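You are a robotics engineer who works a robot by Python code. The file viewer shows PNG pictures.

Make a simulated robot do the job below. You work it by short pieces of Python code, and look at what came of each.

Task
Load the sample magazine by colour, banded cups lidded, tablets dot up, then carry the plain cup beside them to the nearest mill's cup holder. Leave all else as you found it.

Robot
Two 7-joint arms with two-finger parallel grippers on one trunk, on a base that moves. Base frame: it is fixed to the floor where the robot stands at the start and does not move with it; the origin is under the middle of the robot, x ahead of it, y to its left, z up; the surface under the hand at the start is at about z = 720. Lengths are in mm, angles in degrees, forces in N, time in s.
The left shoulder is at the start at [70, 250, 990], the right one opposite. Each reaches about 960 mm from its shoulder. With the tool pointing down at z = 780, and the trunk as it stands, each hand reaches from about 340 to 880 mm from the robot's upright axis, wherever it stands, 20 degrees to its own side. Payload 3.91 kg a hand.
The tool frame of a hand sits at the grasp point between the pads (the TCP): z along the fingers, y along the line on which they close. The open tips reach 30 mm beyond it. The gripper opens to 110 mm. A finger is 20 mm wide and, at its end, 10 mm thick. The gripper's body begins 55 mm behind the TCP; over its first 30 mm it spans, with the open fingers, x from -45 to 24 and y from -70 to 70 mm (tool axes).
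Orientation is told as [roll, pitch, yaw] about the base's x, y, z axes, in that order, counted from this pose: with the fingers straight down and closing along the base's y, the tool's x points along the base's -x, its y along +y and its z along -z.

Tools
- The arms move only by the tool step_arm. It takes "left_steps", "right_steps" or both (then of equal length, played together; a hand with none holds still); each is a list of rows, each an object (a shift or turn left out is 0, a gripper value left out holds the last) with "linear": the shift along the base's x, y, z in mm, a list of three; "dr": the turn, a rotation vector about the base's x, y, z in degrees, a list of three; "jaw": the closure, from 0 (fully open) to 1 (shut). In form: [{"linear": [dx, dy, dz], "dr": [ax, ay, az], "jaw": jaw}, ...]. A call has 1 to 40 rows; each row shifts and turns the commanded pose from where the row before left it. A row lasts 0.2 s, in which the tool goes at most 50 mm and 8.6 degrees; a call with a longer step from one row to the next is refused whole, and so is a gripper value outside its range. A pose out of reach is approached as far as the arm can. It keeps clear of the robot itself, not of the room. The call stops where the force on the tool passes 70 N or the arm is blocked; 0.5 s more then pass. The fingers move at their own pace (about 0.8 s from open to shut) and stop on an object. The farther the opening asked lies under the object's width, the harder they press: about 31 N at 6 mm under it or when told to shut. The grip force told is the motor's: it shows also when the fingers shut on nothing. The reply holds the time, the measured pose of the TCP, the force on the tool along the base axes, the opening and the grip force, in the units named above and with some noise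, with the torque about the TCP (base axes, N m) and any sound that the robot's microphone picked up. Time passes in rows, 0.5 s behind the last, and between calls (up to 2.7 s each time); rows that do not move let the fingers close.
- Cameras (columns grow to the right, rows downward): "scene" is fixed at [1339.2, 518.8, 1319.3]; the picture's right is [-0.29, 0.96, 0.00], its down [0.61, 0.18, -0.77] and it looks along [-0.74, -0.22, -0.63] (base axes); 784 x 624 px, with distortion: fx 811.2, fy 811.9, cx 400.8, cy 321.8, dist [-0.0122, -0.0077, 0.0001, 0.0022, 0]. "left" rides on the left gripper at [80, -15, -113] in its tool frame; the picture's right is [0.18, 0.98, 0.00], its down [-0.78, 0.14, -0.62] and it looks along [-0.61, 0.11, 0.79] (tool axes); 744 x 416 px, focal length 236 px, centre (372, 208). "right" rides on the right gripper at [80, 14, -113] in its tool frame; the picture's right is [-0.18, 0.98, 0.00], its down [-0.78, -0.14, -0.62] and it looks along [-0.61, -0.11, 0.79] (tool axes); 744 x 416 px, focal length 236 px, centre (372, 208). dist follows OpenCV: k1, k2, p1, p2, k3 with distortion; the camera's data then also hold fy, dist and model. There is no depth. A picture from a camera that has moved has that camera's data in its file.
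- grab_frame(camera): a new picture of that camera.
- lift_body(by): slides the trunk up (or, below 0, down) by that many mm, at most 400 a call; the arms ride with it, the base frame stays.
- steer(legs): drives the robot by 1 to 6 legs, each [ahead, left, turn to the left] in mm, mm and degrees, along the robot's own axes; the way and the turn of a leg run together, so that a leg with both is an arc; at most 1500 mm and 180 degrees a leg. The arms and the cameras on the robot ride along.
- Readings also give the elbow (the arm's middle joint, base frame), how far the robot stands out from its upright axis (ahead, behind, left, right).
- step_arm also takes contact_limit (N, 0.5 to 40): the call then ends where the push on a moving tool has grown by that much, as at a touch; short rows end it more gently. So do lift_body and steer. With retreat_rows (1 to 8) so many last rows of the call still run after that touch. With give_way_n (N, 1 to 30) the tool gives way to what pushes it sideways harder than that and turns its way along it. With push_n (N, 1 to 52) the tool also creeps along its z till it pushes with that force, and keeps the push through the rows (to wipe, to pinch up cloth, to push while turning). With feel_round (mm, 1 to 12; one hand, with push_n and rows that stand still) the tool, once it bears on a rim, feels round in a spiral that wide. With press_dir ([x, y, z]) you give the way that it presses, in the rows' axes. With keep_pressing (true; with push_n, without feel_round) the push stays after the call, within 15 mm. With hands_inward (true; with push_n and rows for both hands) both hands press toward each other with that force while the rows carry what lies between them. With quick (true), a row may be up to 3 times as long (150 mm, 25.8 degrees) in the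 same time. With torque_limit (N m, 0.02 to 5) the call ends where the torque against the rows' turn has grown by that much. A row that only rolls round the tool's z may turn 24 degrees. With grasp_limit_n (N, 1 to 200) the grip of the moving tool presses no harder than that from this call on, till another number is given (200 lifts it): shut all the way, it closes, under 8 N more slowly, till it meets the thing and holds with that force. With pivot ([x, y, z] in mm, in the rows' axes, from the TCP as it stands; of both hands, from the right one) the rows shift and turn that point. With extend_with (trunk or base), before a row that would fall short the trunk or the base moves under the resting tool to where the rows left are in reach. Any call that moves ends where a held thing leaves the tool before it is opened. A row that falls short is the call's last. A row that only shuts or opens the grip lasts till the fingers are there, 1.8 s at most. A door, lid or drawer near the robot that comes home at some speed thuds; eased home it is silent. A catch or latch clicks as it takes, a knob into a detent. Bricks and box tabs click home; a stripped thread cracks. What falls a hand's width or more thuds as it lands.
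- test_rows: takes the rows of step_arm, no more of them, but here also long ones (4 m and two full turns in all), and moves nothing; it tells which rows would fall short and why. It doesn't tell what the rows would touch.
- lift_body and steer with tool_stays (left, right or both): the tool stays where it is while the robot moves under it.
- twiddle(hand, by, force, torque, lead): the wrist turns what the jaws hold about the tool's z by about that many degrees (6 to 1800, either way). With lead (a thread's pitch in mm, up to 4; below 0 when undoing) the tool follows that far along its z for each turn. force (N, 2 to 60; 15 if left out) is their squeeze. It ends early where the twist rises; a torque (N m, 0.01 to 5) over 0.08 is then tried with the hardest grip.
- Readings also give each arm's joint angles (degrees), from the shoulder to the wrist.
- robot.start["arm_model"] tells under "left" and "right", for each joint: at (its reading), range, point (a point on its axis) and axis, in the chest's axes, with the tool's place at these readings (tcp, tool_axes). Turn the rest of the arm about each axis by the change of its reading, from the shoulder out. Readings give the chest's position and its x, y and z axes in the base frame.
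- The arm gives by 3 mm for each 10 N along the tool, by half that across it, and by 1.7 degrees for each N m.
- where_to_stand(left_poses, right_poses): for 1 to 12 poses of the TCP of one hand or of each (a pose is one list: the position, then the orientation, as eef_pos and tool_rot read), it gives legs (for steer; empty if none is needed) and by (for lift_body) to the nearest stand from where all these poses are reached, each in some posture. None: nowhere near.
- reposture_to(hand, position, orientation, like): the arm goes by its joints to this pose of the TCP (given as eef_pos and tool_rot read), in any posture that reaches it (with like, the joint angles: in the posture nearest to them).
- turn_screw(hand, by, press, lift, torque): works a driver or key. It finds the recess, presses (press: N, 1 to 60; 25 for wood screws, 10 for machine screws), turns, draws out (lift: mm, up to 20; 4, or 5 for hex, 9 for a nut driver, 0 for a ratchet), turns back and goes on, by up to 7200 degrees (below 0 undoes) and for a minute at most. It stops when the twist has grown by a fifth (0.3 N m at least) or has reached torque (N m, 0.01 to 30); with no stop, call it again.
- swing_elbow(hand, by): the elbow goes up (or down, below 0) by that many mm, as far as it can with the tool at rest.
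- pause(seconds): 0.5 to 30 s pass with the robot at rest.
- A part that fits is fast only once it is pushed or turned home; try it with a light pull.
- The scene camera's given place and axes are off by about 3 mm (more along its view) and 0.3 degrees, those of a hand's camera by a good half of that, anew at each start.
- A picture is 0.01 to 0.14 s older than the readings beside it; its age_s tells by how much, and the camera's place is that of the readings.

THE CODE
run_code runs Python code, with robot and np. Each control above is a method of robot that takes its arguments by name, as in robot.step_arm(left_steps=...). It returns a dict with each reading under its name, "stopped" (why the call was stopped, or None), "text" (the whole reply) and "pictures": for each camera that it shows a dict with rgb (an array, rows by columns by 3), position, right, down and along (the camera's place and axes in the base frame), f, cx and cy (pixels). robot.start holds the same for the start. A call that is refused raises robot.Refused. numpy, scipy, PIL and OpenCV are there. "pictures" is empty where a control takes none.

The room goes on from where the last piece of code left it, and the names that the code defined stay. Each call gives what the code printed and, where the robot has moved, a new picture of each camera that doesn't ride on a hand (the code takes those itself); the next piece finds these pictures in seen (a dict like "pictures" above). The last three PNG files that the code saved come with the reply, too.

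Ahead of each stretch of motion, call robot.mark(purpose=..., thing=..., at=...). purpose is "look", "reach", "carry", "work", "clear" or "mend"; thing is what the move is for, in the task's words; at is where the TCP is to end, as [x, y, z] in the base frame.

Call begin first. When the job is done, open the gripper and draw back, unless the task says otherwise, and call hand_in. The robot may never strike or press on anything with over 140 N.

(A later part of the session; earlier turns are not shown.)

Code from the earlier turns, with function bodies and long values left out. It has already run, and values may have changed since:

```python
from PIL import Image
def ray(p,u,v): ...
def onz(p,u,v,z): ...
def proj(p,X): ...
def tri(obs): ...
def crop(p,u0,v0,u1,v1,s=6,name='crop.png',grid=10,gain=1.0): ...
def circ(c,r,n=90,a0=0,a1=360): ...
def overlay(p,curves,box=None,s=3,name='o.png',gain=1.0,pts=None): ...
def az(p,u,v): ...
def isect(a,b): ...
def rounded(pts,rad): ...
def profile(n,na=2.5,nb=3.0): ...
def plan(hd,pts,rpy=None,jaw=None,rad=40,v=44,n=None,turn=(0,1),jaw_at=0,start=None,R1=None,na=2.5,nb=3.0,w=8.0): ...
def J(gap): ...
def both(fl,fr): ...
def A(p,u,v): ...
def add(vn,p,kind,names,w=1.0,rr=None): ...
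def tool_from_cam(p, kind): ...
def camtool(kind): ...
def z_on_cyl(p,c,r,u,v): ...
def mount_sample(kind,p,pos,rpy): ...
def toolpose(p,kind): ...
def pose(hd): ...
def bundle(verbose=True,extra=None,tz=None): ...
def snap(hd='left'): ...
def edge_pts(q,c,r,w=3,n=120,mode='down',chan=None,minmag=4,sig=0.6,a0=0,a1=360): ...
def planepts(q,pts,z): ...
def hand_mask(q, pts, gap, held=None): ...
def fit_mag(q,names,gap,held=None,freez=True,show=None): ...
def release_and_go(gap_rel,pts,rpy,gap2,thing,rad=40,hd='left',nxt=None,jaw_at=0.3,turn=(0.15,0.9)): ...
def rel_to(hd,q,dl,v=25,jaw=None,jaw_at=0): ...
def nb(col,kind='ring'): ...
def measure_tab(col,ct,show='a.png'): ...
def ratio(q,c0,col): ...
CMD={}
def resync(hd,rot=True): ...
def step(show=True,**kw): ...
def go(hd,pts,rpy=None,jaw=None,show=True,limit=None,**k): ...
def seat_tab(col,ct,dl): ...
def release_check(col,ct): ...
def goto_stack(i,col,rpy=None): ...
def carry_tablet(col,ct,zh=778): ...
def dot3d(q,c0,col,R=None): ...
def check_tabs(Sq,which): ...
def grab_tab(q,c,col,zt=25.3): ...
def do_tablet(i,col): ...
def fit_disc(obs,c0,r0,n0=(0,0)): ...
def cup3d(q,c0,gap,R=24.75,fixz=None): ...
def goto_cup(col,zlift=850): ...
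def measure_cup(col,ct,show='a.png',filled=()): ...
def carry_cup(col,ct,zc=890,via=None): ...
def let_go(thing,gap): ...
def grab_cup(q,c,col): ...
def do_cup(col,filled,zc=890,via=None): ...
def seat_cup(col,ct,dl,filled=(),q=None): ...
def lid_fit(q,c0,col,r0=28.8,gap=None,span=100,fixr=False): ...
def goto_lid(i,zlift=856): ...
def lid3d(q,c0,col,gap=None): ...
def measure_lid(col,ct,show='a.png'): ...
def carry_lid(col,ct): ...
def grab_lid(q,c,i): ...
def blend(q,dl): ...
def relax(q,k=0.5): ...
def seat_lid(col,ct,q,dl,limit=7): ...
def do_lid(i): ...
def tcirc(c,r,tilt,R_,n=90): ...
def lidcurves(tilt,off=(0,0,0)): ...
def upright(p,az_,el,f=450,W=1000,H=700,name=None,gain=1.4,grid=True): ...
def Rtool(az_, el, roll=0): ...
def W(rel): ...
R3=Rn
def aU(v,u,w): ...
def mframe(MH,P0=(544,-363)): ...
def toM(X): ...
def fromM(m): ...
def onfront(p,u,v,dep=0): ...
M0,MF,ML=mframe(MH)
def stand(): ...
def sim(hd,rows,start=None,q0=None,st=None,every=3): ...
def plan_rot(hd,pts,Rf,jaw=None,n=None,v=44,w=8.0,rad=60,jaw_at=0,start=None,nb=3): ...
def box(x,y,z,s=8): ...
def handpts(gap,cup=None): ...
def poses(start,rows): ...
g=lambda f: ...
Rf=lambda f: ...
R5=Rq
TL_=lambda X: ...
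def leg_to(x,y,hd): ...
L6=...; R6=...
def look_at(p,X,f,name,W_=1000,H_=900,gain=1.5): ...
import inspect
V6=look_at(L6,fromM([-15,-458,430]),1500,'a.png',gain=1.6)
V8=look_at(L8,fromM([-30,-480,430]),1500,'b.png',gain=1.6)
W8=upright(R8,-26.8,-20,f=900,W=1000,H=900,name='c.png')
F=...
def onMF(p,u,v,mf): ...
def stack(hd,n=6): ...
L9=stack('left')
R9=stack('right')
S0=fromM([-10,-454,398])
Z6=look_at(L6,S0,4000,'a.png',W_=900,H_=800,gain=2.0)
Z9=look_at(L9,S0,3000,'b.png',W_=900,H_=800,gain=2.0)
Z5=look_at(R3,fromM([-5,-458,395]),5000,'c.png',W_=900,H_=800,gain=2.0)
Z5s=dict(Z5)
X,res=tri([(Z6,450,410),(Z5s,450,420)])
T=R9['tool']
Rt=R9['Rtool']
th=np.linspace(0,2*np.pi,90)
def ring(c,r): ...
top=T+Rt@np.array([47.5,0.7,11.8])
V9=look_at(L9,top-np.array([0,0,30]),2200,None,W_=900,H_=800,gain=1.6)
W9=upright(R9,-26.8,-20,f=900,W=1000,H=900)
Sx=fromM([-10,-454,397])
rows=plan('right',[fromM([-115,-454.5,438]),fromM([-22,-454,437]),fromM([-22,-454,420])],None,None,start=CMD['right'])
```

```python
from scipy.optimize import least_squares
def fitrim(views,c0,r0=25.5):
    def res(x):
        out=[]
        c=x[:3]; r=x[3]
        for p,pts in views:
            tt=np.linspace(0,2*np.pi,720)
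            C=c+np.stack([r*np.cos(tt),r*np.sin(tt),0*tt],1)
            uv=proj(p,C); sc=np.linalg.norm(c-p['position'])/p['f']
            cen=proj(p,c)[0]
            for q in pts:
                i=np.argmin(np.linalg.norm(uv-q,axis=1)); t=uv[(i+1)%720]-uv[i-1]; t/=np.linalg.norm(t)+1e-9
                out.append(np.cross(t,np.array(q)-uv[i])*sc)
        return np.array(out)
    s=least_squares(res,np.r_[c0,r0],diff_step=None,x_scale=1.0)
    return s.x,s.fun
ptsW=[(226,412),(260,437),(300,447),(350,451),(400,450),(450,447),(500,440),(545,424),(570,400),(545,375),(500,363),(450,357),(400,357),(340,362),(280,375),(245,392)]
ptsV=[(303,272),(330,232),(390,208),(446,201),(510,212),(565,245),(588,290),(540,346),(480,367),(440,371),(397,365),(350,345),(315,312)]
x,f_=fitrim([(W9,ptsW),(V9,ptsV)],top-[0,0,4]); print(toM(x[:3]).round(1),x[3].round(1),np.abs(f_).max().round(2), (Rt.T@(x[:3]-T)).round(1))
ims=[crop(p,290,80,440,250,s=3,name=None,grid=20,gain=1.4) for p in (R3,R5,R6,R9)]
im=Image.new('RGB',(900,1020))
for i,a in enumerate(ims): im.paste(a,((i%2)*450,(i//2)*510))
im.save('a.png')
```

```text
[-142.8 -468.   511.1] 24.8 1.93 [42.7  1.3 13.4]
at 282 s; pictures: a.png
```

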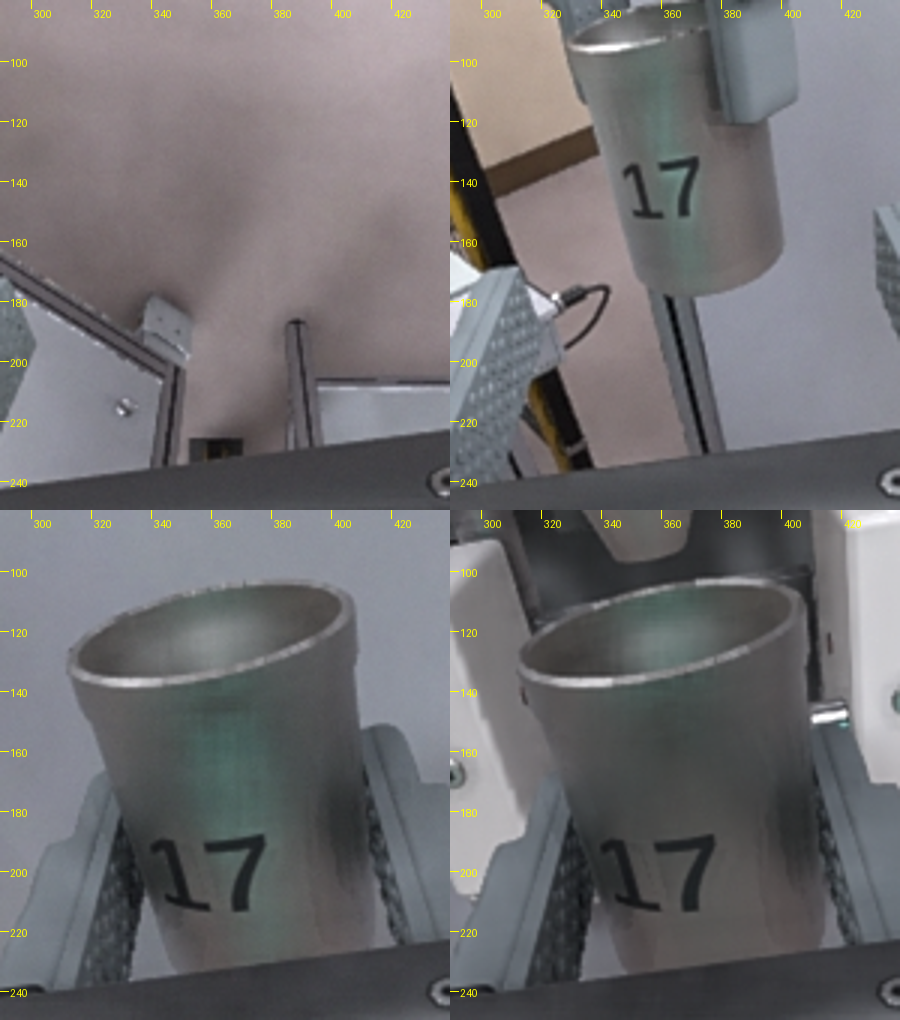

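```python
robot.mark(purpose='carry',thing='plain cup',at=[float(v) for v in fromM([-22,-453.5,422]).round(0)])
r=go('right',[fromM([-125,-455,443]),fromM([-88,-453.5,441])],v=25,rad=25)
R10=stack('right',4); L10=stack('left',4)
print(toM(R10['tool']).round(1),R10['Rtool'].round(3))
W10=upright(R10,-26.8,-15,f=700,W=1000,H=900,name='a.png')
V10=look_at(L10,fromM([-40,-460,430]),1800,'b.png',gain=1.8)
```

```text
t 283.4 stopped: None
  left [225.6, -446.1, 630.4] [0.0, 0.3, -36.9] F [0.3, 0.0, -0.3] gap 72.4 0.1 elb [229.7, -88.7, 726.6]
  right [260.2, -728.0, 440.5] [44.9, 89.6, -161.5] F [0.3, -0.7, -0.1] gap 48.7 27.6 elb [-28.0, -934.8, 640.4]
[ -88.6 -453.   440.7] [[ 0.006 -0.444  0.896]
 [ 0.004 -0.896 -0.444]
 [ 1.     0.006 -0.004]]
at 283 s; pictures: scene, a.png, b.png
```

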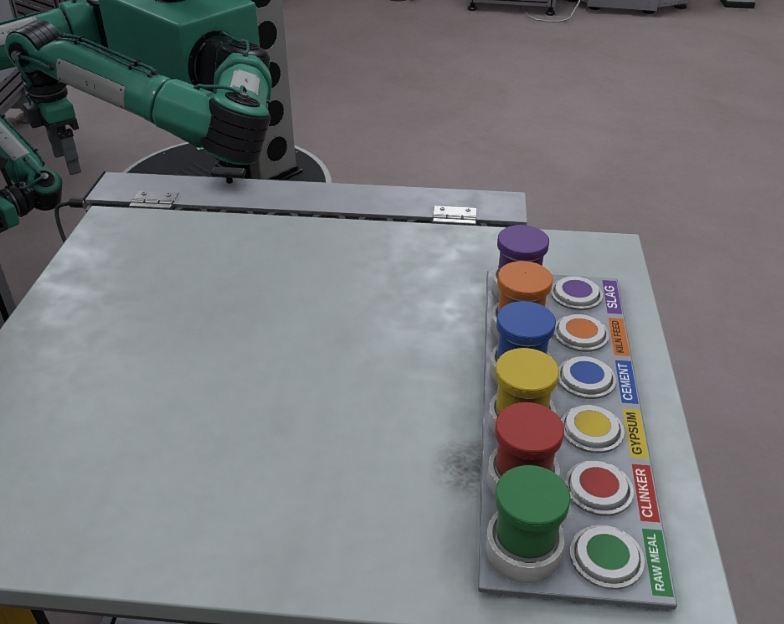

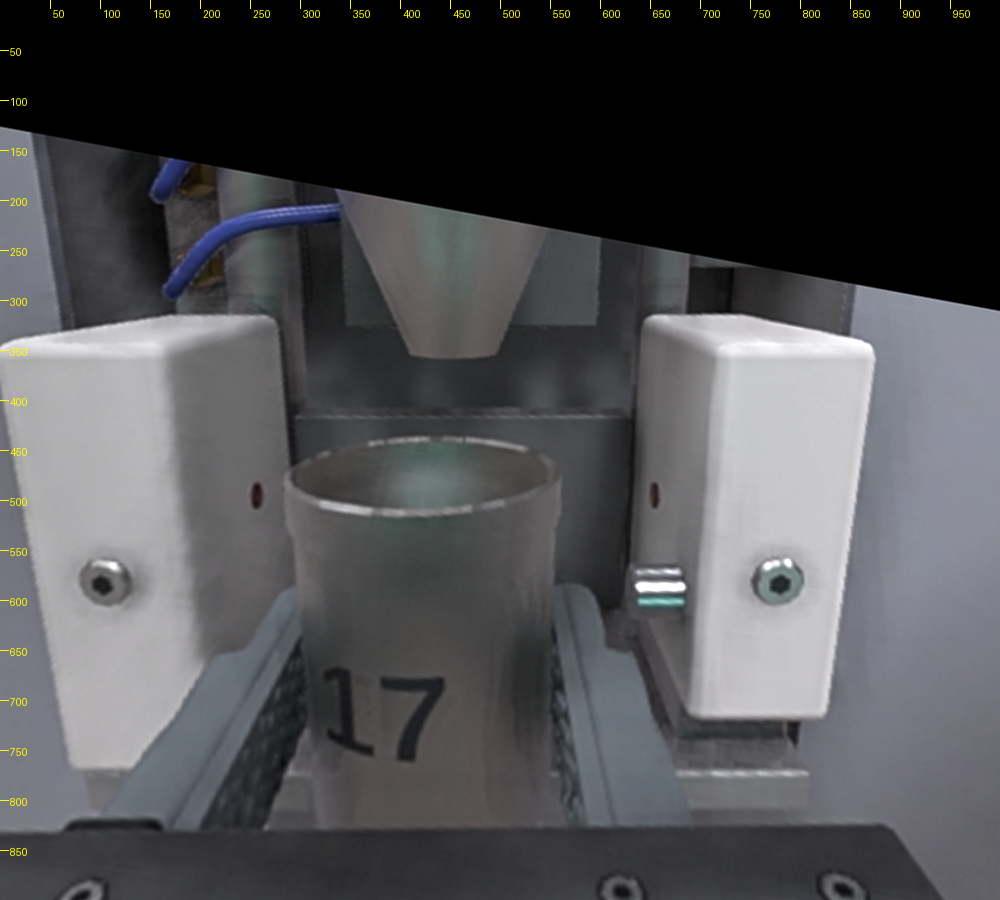

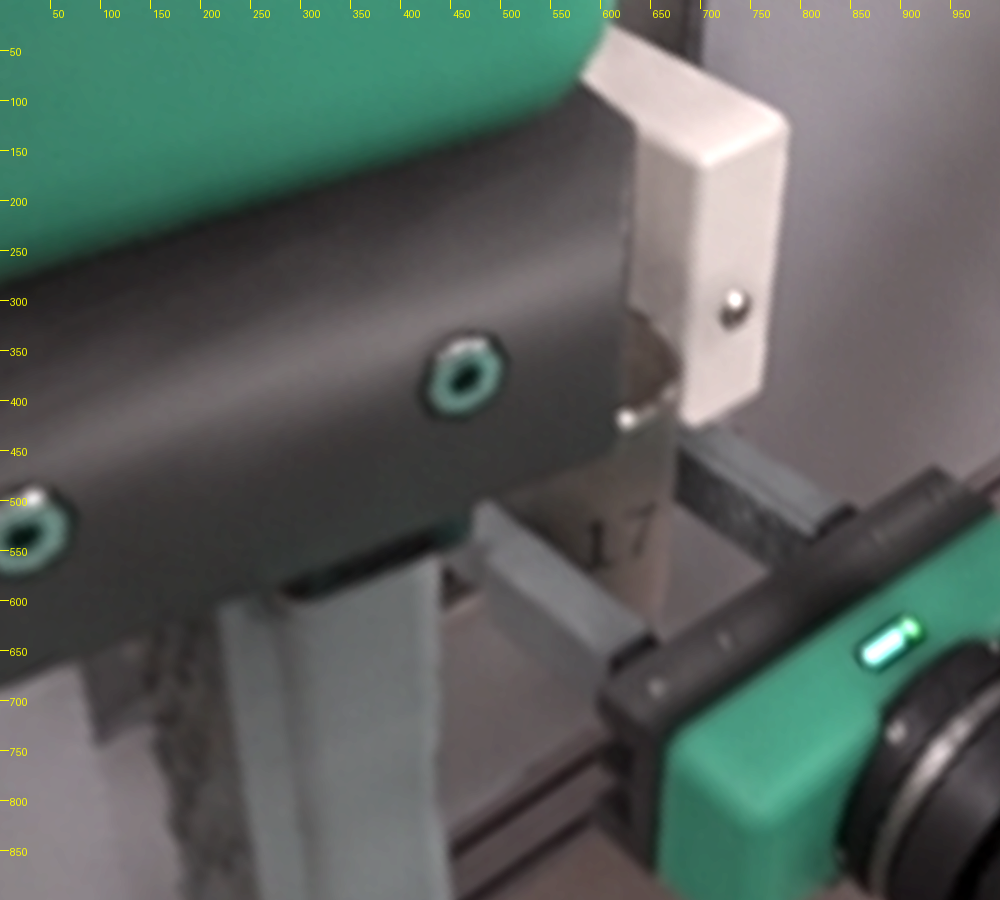

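```python
F={'Rscrew':[(W9,689,527),(W10,778,581)],
'Lscrew':[(W9,99,528),(W10,104,582)],
'Rhole':[(W9,600,448),(W10,654.5,495)],
'Lhole':[(W9,221,448),(W10,256.5,495)],
'funL':[(W9,363,318),(W10,409,353)],
'funR':[(W9,452,318),(W10,498,353)],
'pinbase':[(W9,613,530),(W10,685,587)],
'trayR':[(W9,730,698),(W10,808,772)],
'RBFR':[(W9,738,648),(W10,827,718)],
'LBFL':[(W9,68,692),(W10,72,768)],
}
for k,o in F.items():
    X,res=tri(o); print(k,toM(X).round(1),np.round(res,1))
X,res=tri([(W10,778,581),(V10,735,308)]);print('Rscrew stereo',toM(X).round(1),res)
for mf in (-5,-7,-9,-11):
    a=onMF(W10,256.5,495,mf); b=onMF(W10,654.5,495,mf); c=onMF(W10,409,353,mf); d=onMF(W10,498,353,mf)
    print(mf,a.round(1),b.round(1),((a+b)/2).round(1),((c+d)/2).round(1),(c-d).round(1))
for mf in (-53,-55):
    a=onMF(W10,104,582,mf); b=onMF(W10,778,581,mf); print(mf,a.round(1),b.round(1),((a+b)/2).round(1), onMF(W10,634,587,mf+13).round(1))
```

```text
Rscrew [ -57.1 -531.2  450. ] [0.7 0.7]
Lscrew [ -57.2 -376.3  449.8] [0.7 0.7]
Rhole [ -12.4 -512.1  455.8] [0.6 0.6]
Lhole [ -10.8 -395.8  455.2] [0.7 0.7]
funL [ -36.8 -445.4  500.5] [0.1 0.1]
funR [ -24.8 -467.5  498.5] [0.9 0.9]
pinbase [ -47.6 -512.6  444.2] [0.3 0.3]
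trayR [ -43.4 -550.9  386.9] [0.5 0.5]
RBFR [ -53.5 -548.6  411. ] [0.7 0.7]
LBFL [ -46.4 -353.4  391. ] [0.4 0.4]
Rscrew stereo [ -54.7 -532.8  450.5] [np.float64(1.091591353535376), np.float64(1.0915913535354986)]
-5 [  -5.  -394.1  453.9] [  -5.  -513.7  453.9] [  -5.  -453.9  453.9] [  -5.  -454.   496.5] [ 0.  25.3  0. ]
-7 [  -7.  -394.9  454.6] [  -7.  -513.2  454.6] [  -7.  -454.   454.6] [  -7.  -454.2  496.7] [-0.  25.1  0. ]
-9 [  -9.  -395.6  455.3] [  -9.  -512.7  455.3] [  -9.  -454.2  455.3] [  -9.  -454.3  497. ] [ 0.  24.8  0. ]
-11 [ -11.  -396.3  456. ] [ -11.  -512.3  456. ] [ -11.  -454.3  456. ] [ -11.  -454.4  497.2] [-0.  24.6  0. ]
-53 [ -53.  -373.8  448.5] [ -53.  -532.9  448.8] [ -53.  -453.3  448.6] [ -40.  -501.7  440.9]
-55 [ -55.  -375.   449.5] [ -55.  -532.   449.7] [ -55.  -453.5  449.6] [ -42.  -501.3  441.8]
at 283 s; pictures: none, as the robot has not moved
```

```python
r=go('right',[fromM([-21.5,-453.5,440]),fromM([-21.5,-453.5,415])],v=10,rad=6,limit=4)
R11=stack('right',4); L11=stack('left',4)
print(toM(R11['tool']).round(1),toM(CMD['right'][0]).round(1),R11['Rtool'].round(3))
print(r['right_wrist_force'],r['right_torque'])
W11=upright(R11,-26.8,-20,f=600,W=1000,H=900,name='a.png')
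V11=look_at(L11,fromM([-20,-460,420]),2200,'b.png',gain=1.8)
```

```text
t 287.6 stopped: stopped in row 12 (right hand): the force on the tool changed by as much as was asked; the commanded pose now lies on the row's line, as far along as the tool got
  left [225.7, -446.0, 630.2] [0.0, 0.3, -36.9] F [0.2, 0.2, -0.1] gap 72.4 0.1 elb [232.3, -90.3, 725.0]
  right [321.6, -759.4, 424.3] [67.9, 89.7, -138.6] F [-0.6, 0.3, 0.7] gap 48.7 27.8 elb [-28.5, -930.8, 630.3]
["stopped in row 12 (right hand): the force on the tool changed by as much as was asked; the commanded pose now lies on the row's line, as far along as the tool got"]
[ -19.7 -454.2  424.4] [ -19.7 -454.2  424.4] [[ 0.002 -0.444  0.896]
 [ 0.004 -0.896 -0.444]
 [ 1.     0.004 -0.   ]]
[-0.6, 0.3, 0.7] [0.03, -0.06, -0.03]
at 288 s; pictures: scene, a.png, b.png
```

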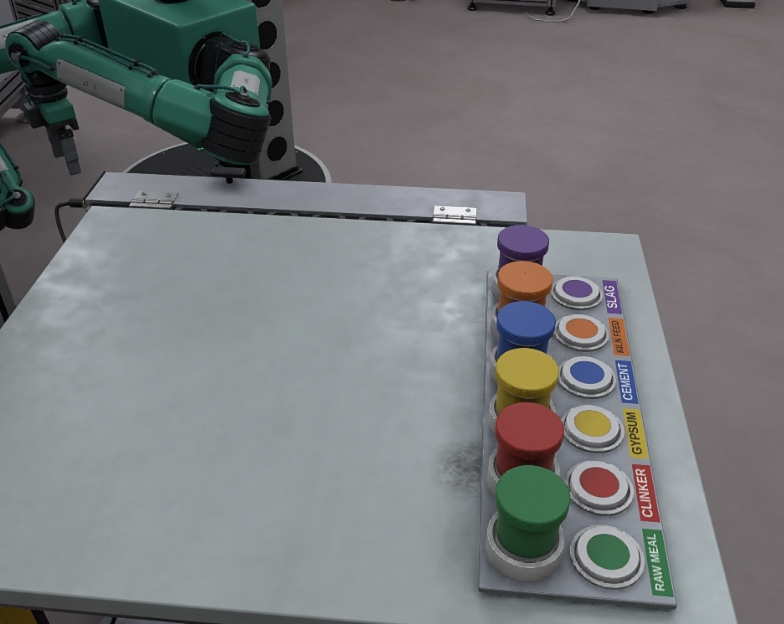

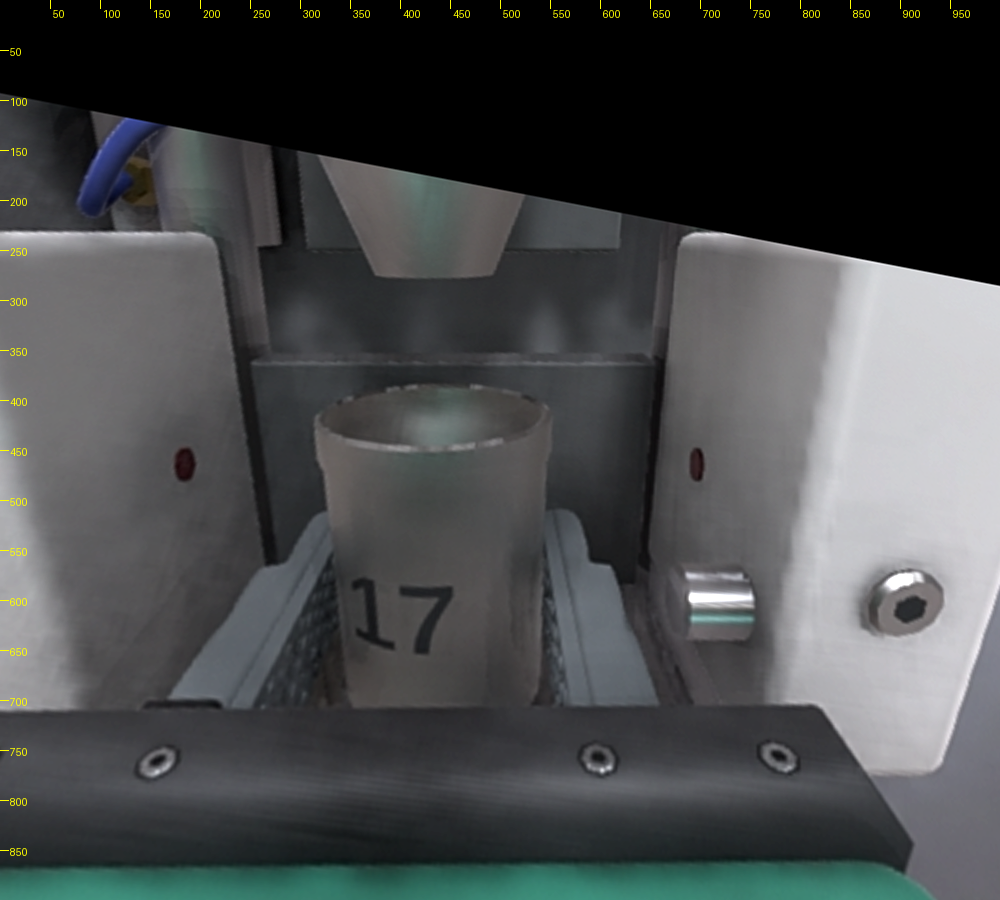

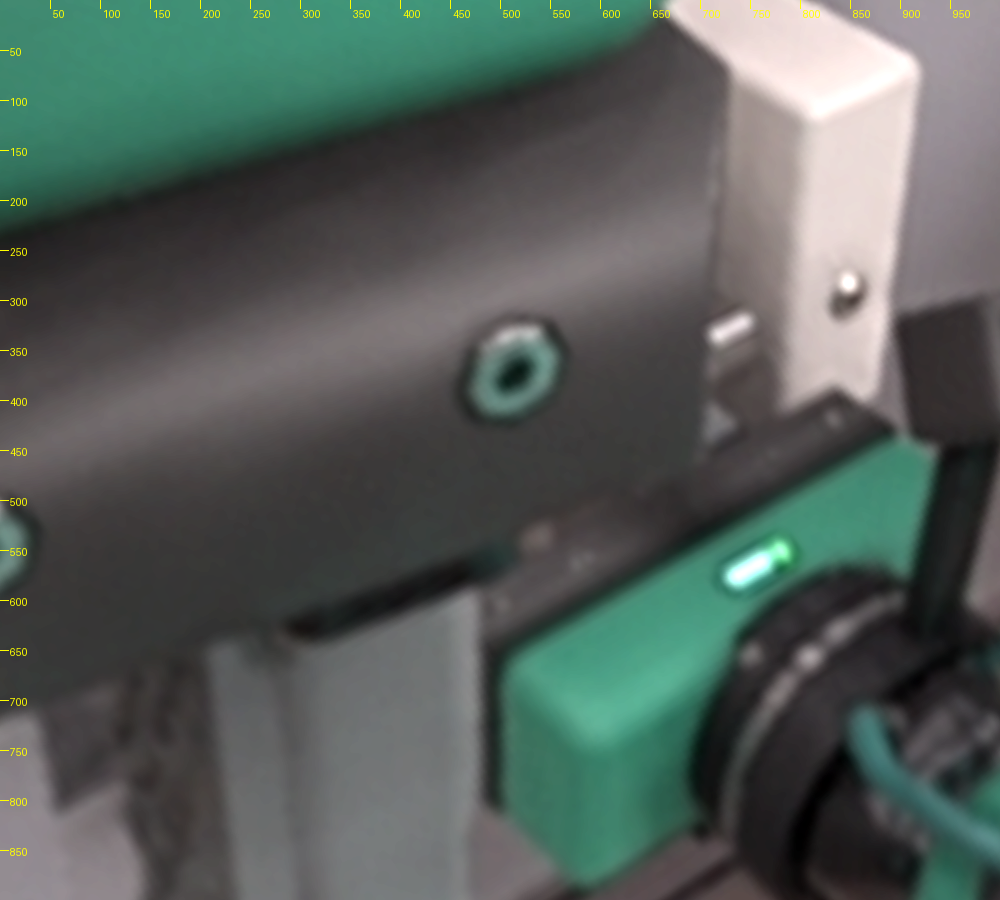

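```python
F={'Rscrew':[(W9,689,527),(W10,778,581),(W11,907,606)],
'Rhole':[(W9,600,448),(W10,654.5,495),(W11,696.5,464)],
'Lhole':[(W9,221,448),(W10,256.5,495),(W11,184.5,464.5)],
'funL':[(W10,409,353),(W11,375,274)],
'funR':[(W10,498,353),(W11,495,274)],
'RBFR':[(W9,738,648),(W10,827,718),(W11,943,772)],
}
for k,o in F.items():
    X,res=tri(o); print(k,toM(X).round(1),np.round(res,1))
T=R11['tool']; Rt=R11['Rtool']
top=T+Rt@np.array([42.7,1.3,13.4]); print('top',toM(top).round(1))
overlay(W11,[ring(top,24.8),ring(top-[0,0,71],24)],box=(280,340,600,740),s=3,name='a.png')
ims=[crop(p,290,80,440,250,s=3,name=None,grid=20,gain=1.4) for p in (R10,R11)]
im=Image.new('RGB',(900,510))
for i,a in enumerate(ims): im.paste(a,((i%2)*450,0))
im.save('b.png')
r=robot.pause(seconds=1.0); print(r['text'])
```

```text
Rscrew [ -57.4 -531.1  450.3] [0.8 0.5 0.3]
Rhole [ -11.8 -512.2  455.8] [0.8 0.4 0.4]
Lhole [  -0.8 -392.4  451.8] [0.8 0.7 0.1]
funL [   4.7 -440.3  495.5] [0.3 0.3]
funR [  -1.  -467.1  496. ] [0.4 0.4]
RBFR [ -53.3 -548.9  411.3] [1.2 0.3 0.9]
top [  -6.2 -455.2  467.1]
time_s: 288.6
left_eef_pos: [225.6, -446.0, 630.3]
left_tool_rot: [0.0, 0.3, -36.9]
left_wrist_force: [-0.8, -1.6, 0.2]
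left_mean force: [0.12, -0.02, -0.05]
left_torque: [0.0, -0.01, -0.01]
left_finger_gap: 72.4
left_finger_force: 0.1
left_joint angles: [105.6, 53.5, -81.3, 117.6, 108.4, -104.0, 57.1]
left_elbow: [232.3, -90.3, 725.0]
right_eef_pos: [321.6, -759.4, 424.3]
right_tool_rot: [65.9, 89.7, -140.5]
right_wrist_force: [-0.9, -1.2, 0.2]
right_mean force: [-0.37, -0.74, 0.8]
right_torque: [-0.02, -0.1, -0.02]
right_finger_gap: 48.7
right_finger_force: 27.8
right_joint angles: [87.8, 10.7, -122.7, 94.4, -7.9, -86.3, -57.4]
right_elbow: [-28.5, -930.8, 630.3]
trunk travel left (down, up): [-90.0, 850.0]
robot x, y, heading: [-303.1, -445.5, -26.6]
stands out: [730.0, 290.0, 634.0, 383.0]
chest position: [-300.6, -446.8, 654.5]
chest axes: [[0.8925, -0.4509, -0.0039], [0.4509, 0.8926, -0.0011], [0.004, -0.0008, 1.0]]
at 289 s; pictures: scene, a.png, b.png
```

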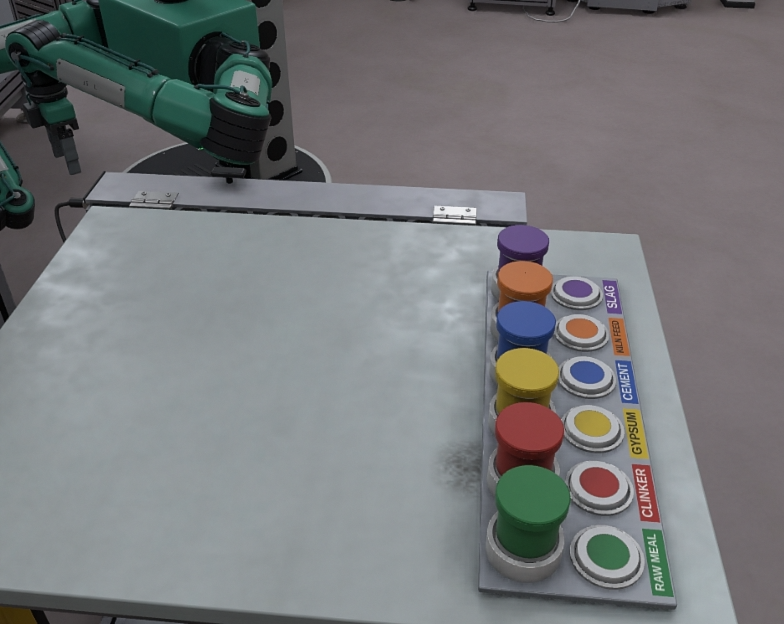

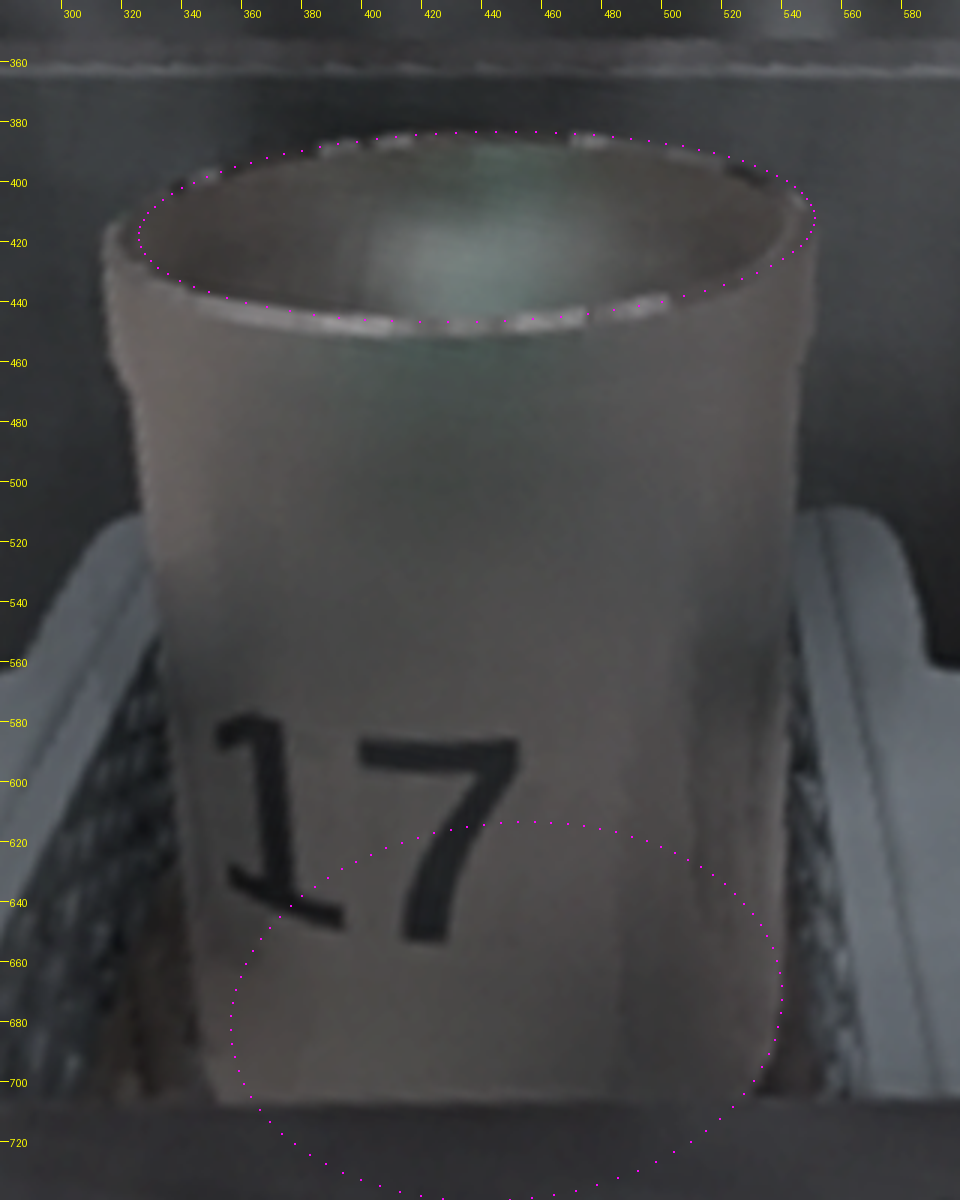

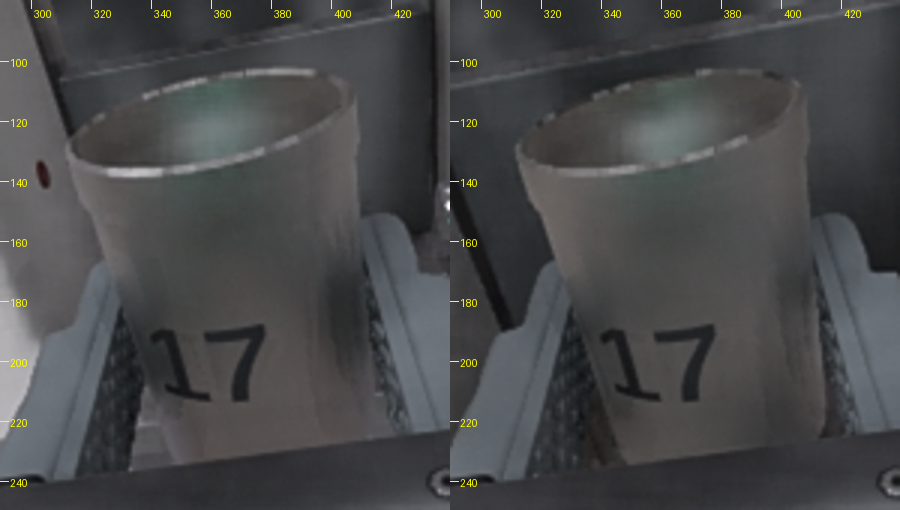

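```python
R12=stack('right',12)
Y=look_at(R12,top-[0,0,66],1600,None,W_=1000,H_=600,gain=3.2)
crop(Y,0,0,1000,600,s=1,name='a.png',grid=50)
S1=fromM([-8,-454,396])
overlay(Y,[ring(S1,27.5),ring(S1+[0,0,5],36),ring(top-[0,0,71]+0.8*ML,24.5)],s=1,name='b.png')
overlay(Z6,[ring(S1,27.5),ring(S1+[0,0,5],36)],s=1,name='c.png')
```

```text
at 289 s; pictures: a.png, b.png, c.png
```

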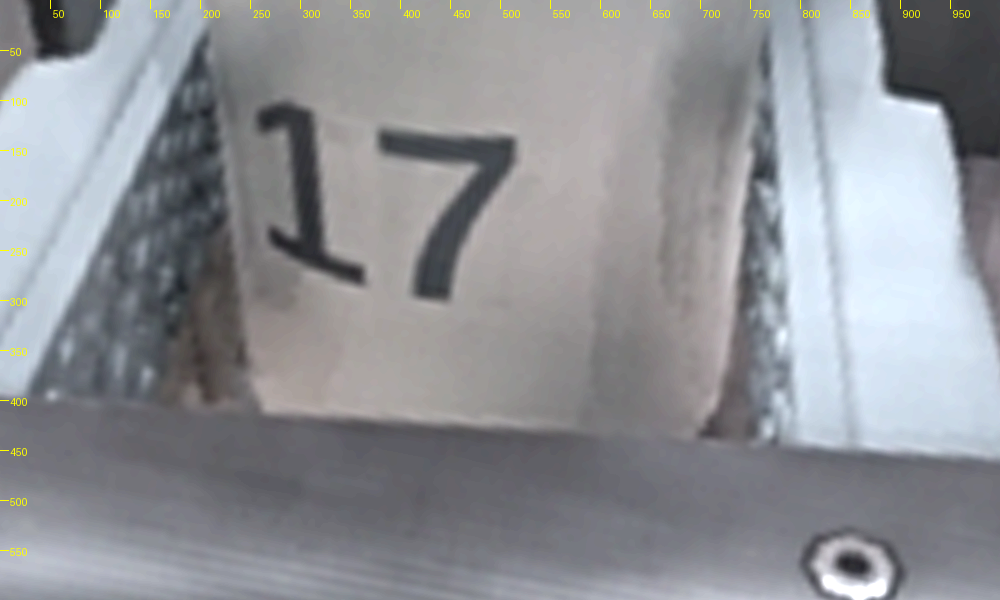

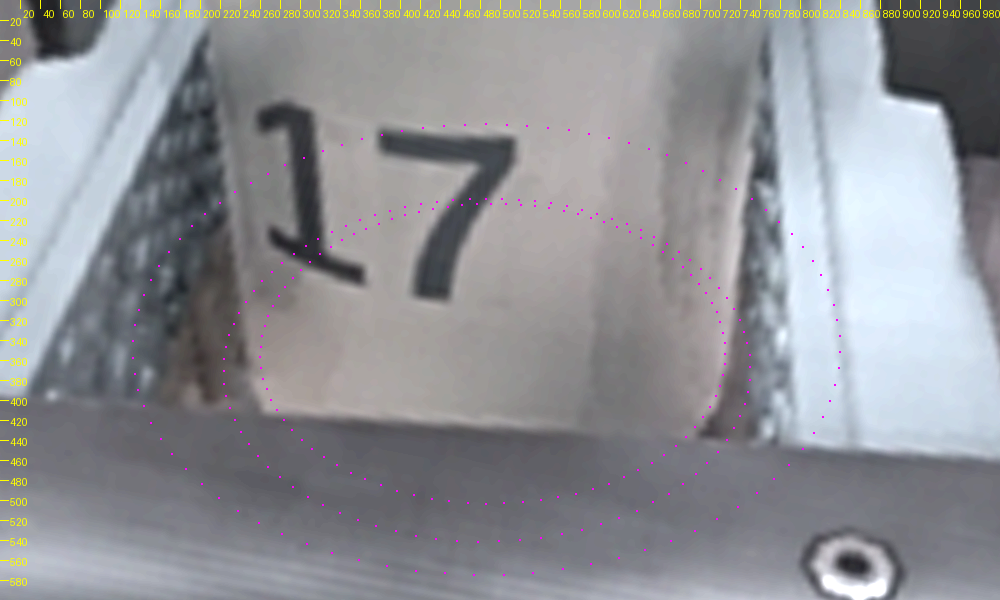

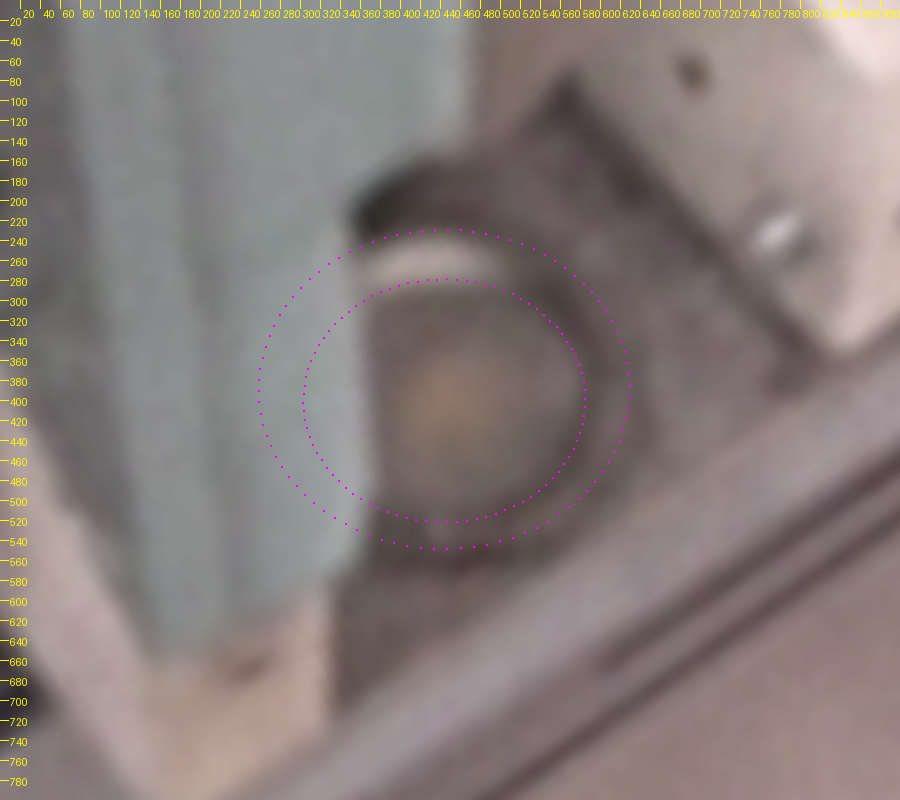

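```python
end=fromM([-195,-456,462])
robot.mark(purpose='clear',thing='plain cup',at=[float(v) for v in end.round(0)])
m=toM(CMD['right'][0])
rows=[{'jaw':J(60)}]+plan('right',[fromM([-100,m[1],m[2]+1.5]),end],None,None,start=CMD['right'],v=28,rad=30)
print([np.round(toM(M0+np.array(x.get('linear',[0,0,0]))),1).tolist() for x in rows])
r=step(right_steps=rows)
R13=stack('right',8); L13=stack('left',4)
W13=look_at(R13,fromM([-8,-454,440]),1500,'a.png',gain=1.8)
V13=look_at(L13,fromM([-20,-460,420]),2200,'b.png',gain=1.8)
```

```text
[[0.0, 0.0, 0.0], [-5.0, 0.0, 0.1], [-14.9, 0.0, 0.3], [-24.8, 0.0, 0.5], [-24.8, -0.1, 1.5], [-24.3, -0.2, 5.0], [-23.4, -0.4, 8.2], [-23.2, -0.4, 8.8], [-19.3, -0.4, 7.4], [-11.6, -0.2, 4.4], [-3.9, -0.1, 1.5]]
t 292.1 stopped: None
  left [225.6, -446.1, 630.3] [0.0, 0.3, -36.9] F [0.5, -0.2, 0.0] gap 72.4 0.0 elb [232.3, -90.3, 725.0]
  right [165.6, -680.3, 461.8] [61.1, 89.7, -145.4] F [-0.6, -0.3, -0.3] gap 59.7 0.1 elb [-22.9, -925.0, 630.9]
at 292 s; pictures: scene, a.png, b.png
```

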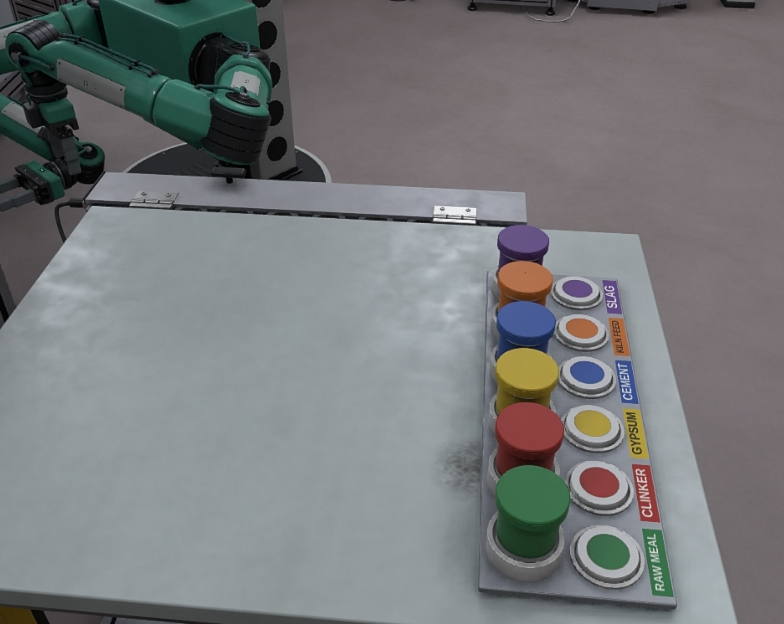

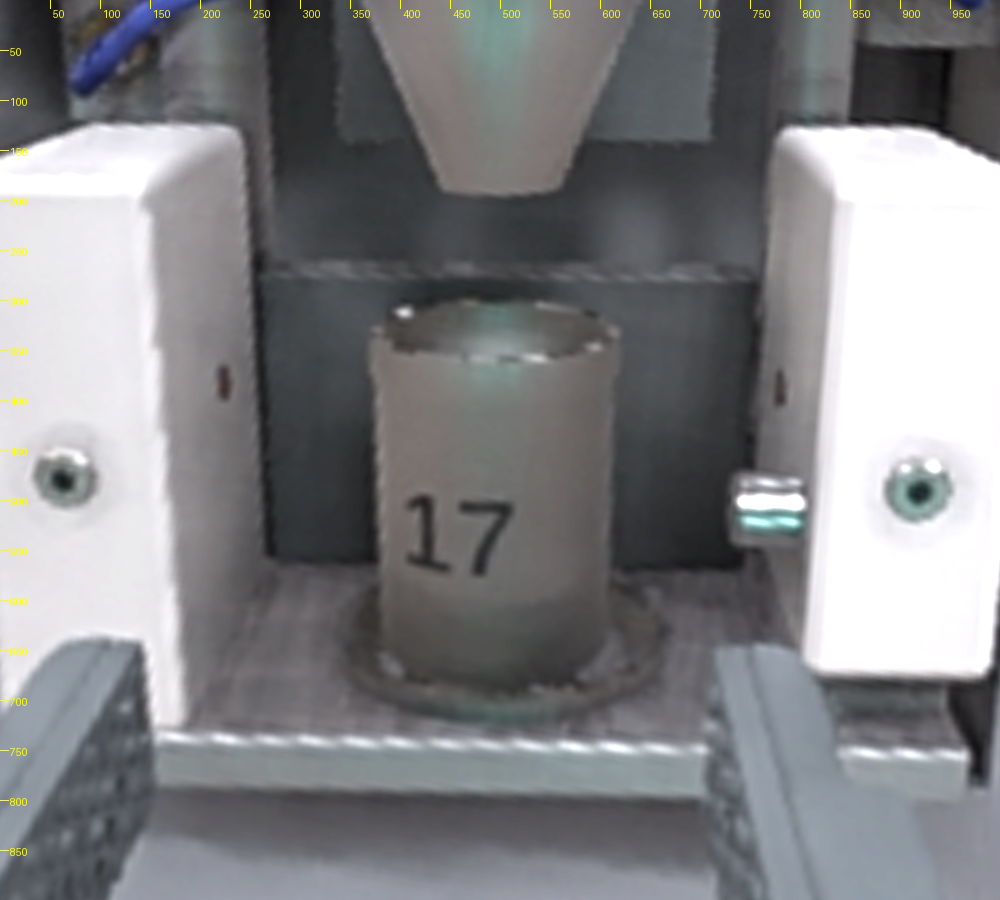

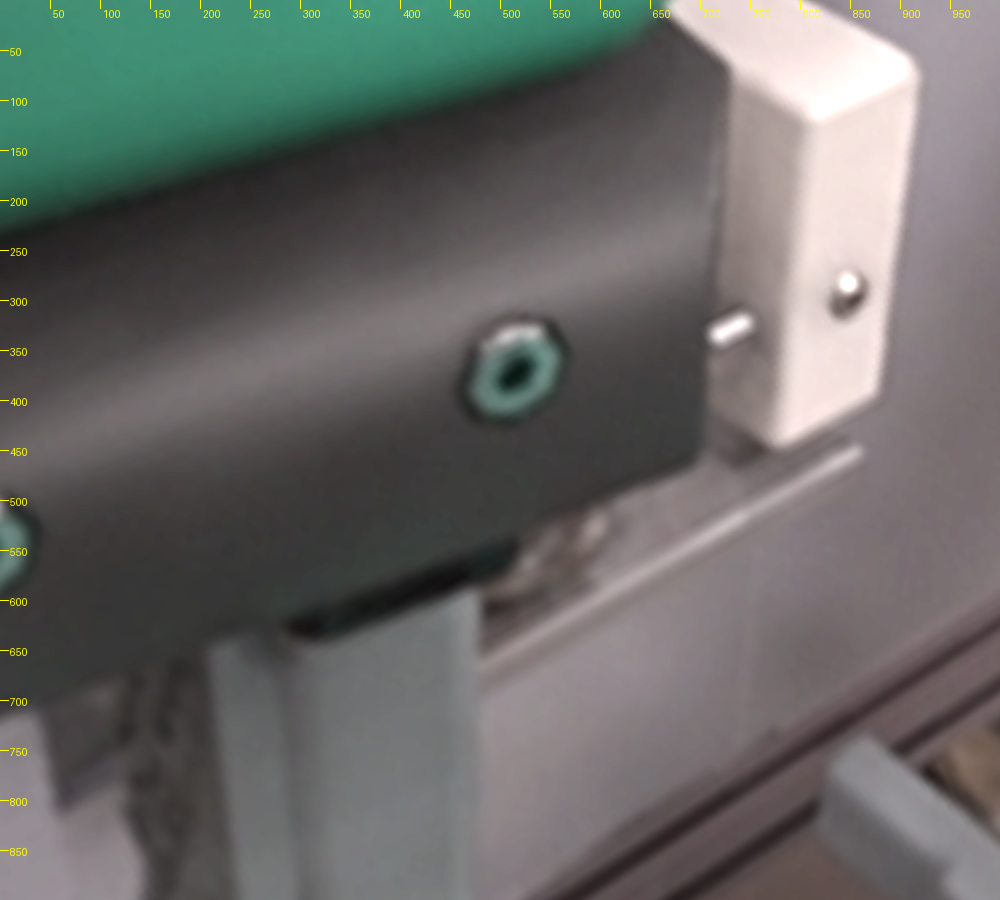

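```python
R14=stack('right',16)
Y=upright(R14,-26.8,-20,f=2600,W=1000,H=1000,gain=2.3)
crop(Y,0,0,1000,1000,s=1,name='a.png',grid=50)
ps=[robot.grab_frame(camera='scene')['pictures']['scene'] for _ in range(6)]
S=dict(ps[0]); S['rgb']=np.mean([p['rgb'].astype(float) for p in ps],0).astype(np.uint8)
crop(S,460,210,700,620,s=3,name='b.png',grid=0,gain=1.2)
print(toM(R14['position']))
```

```text
[-311.35554404 -467.43102544  542.09270565]
at 292 s; pictures: a.png, b.png
```

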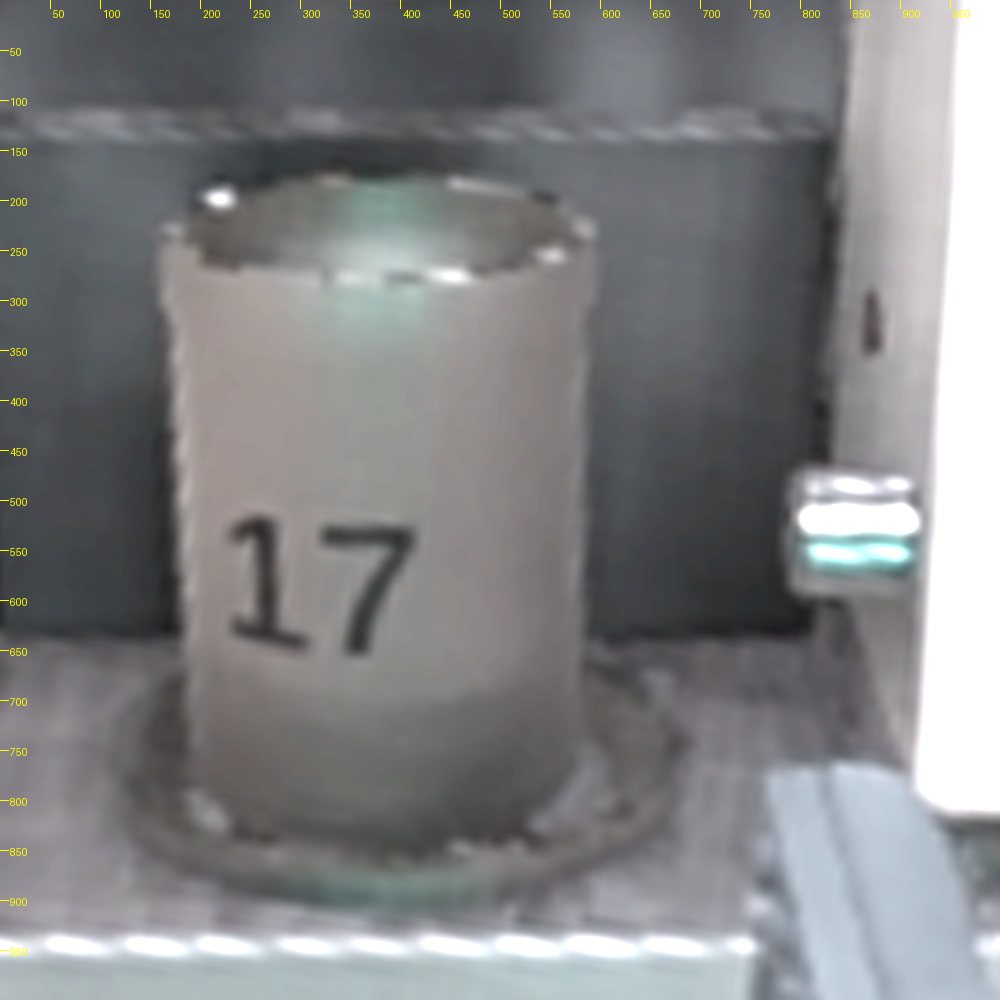

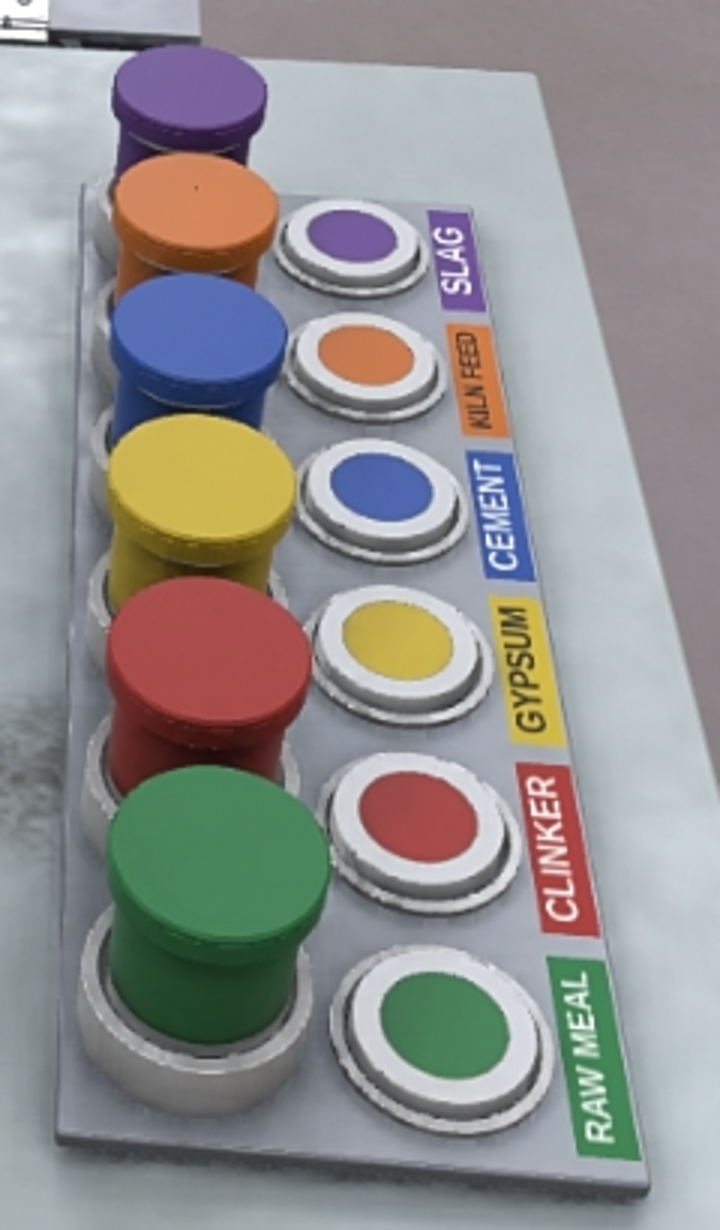

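Request:
hand_in()

```text
Handed in.
```

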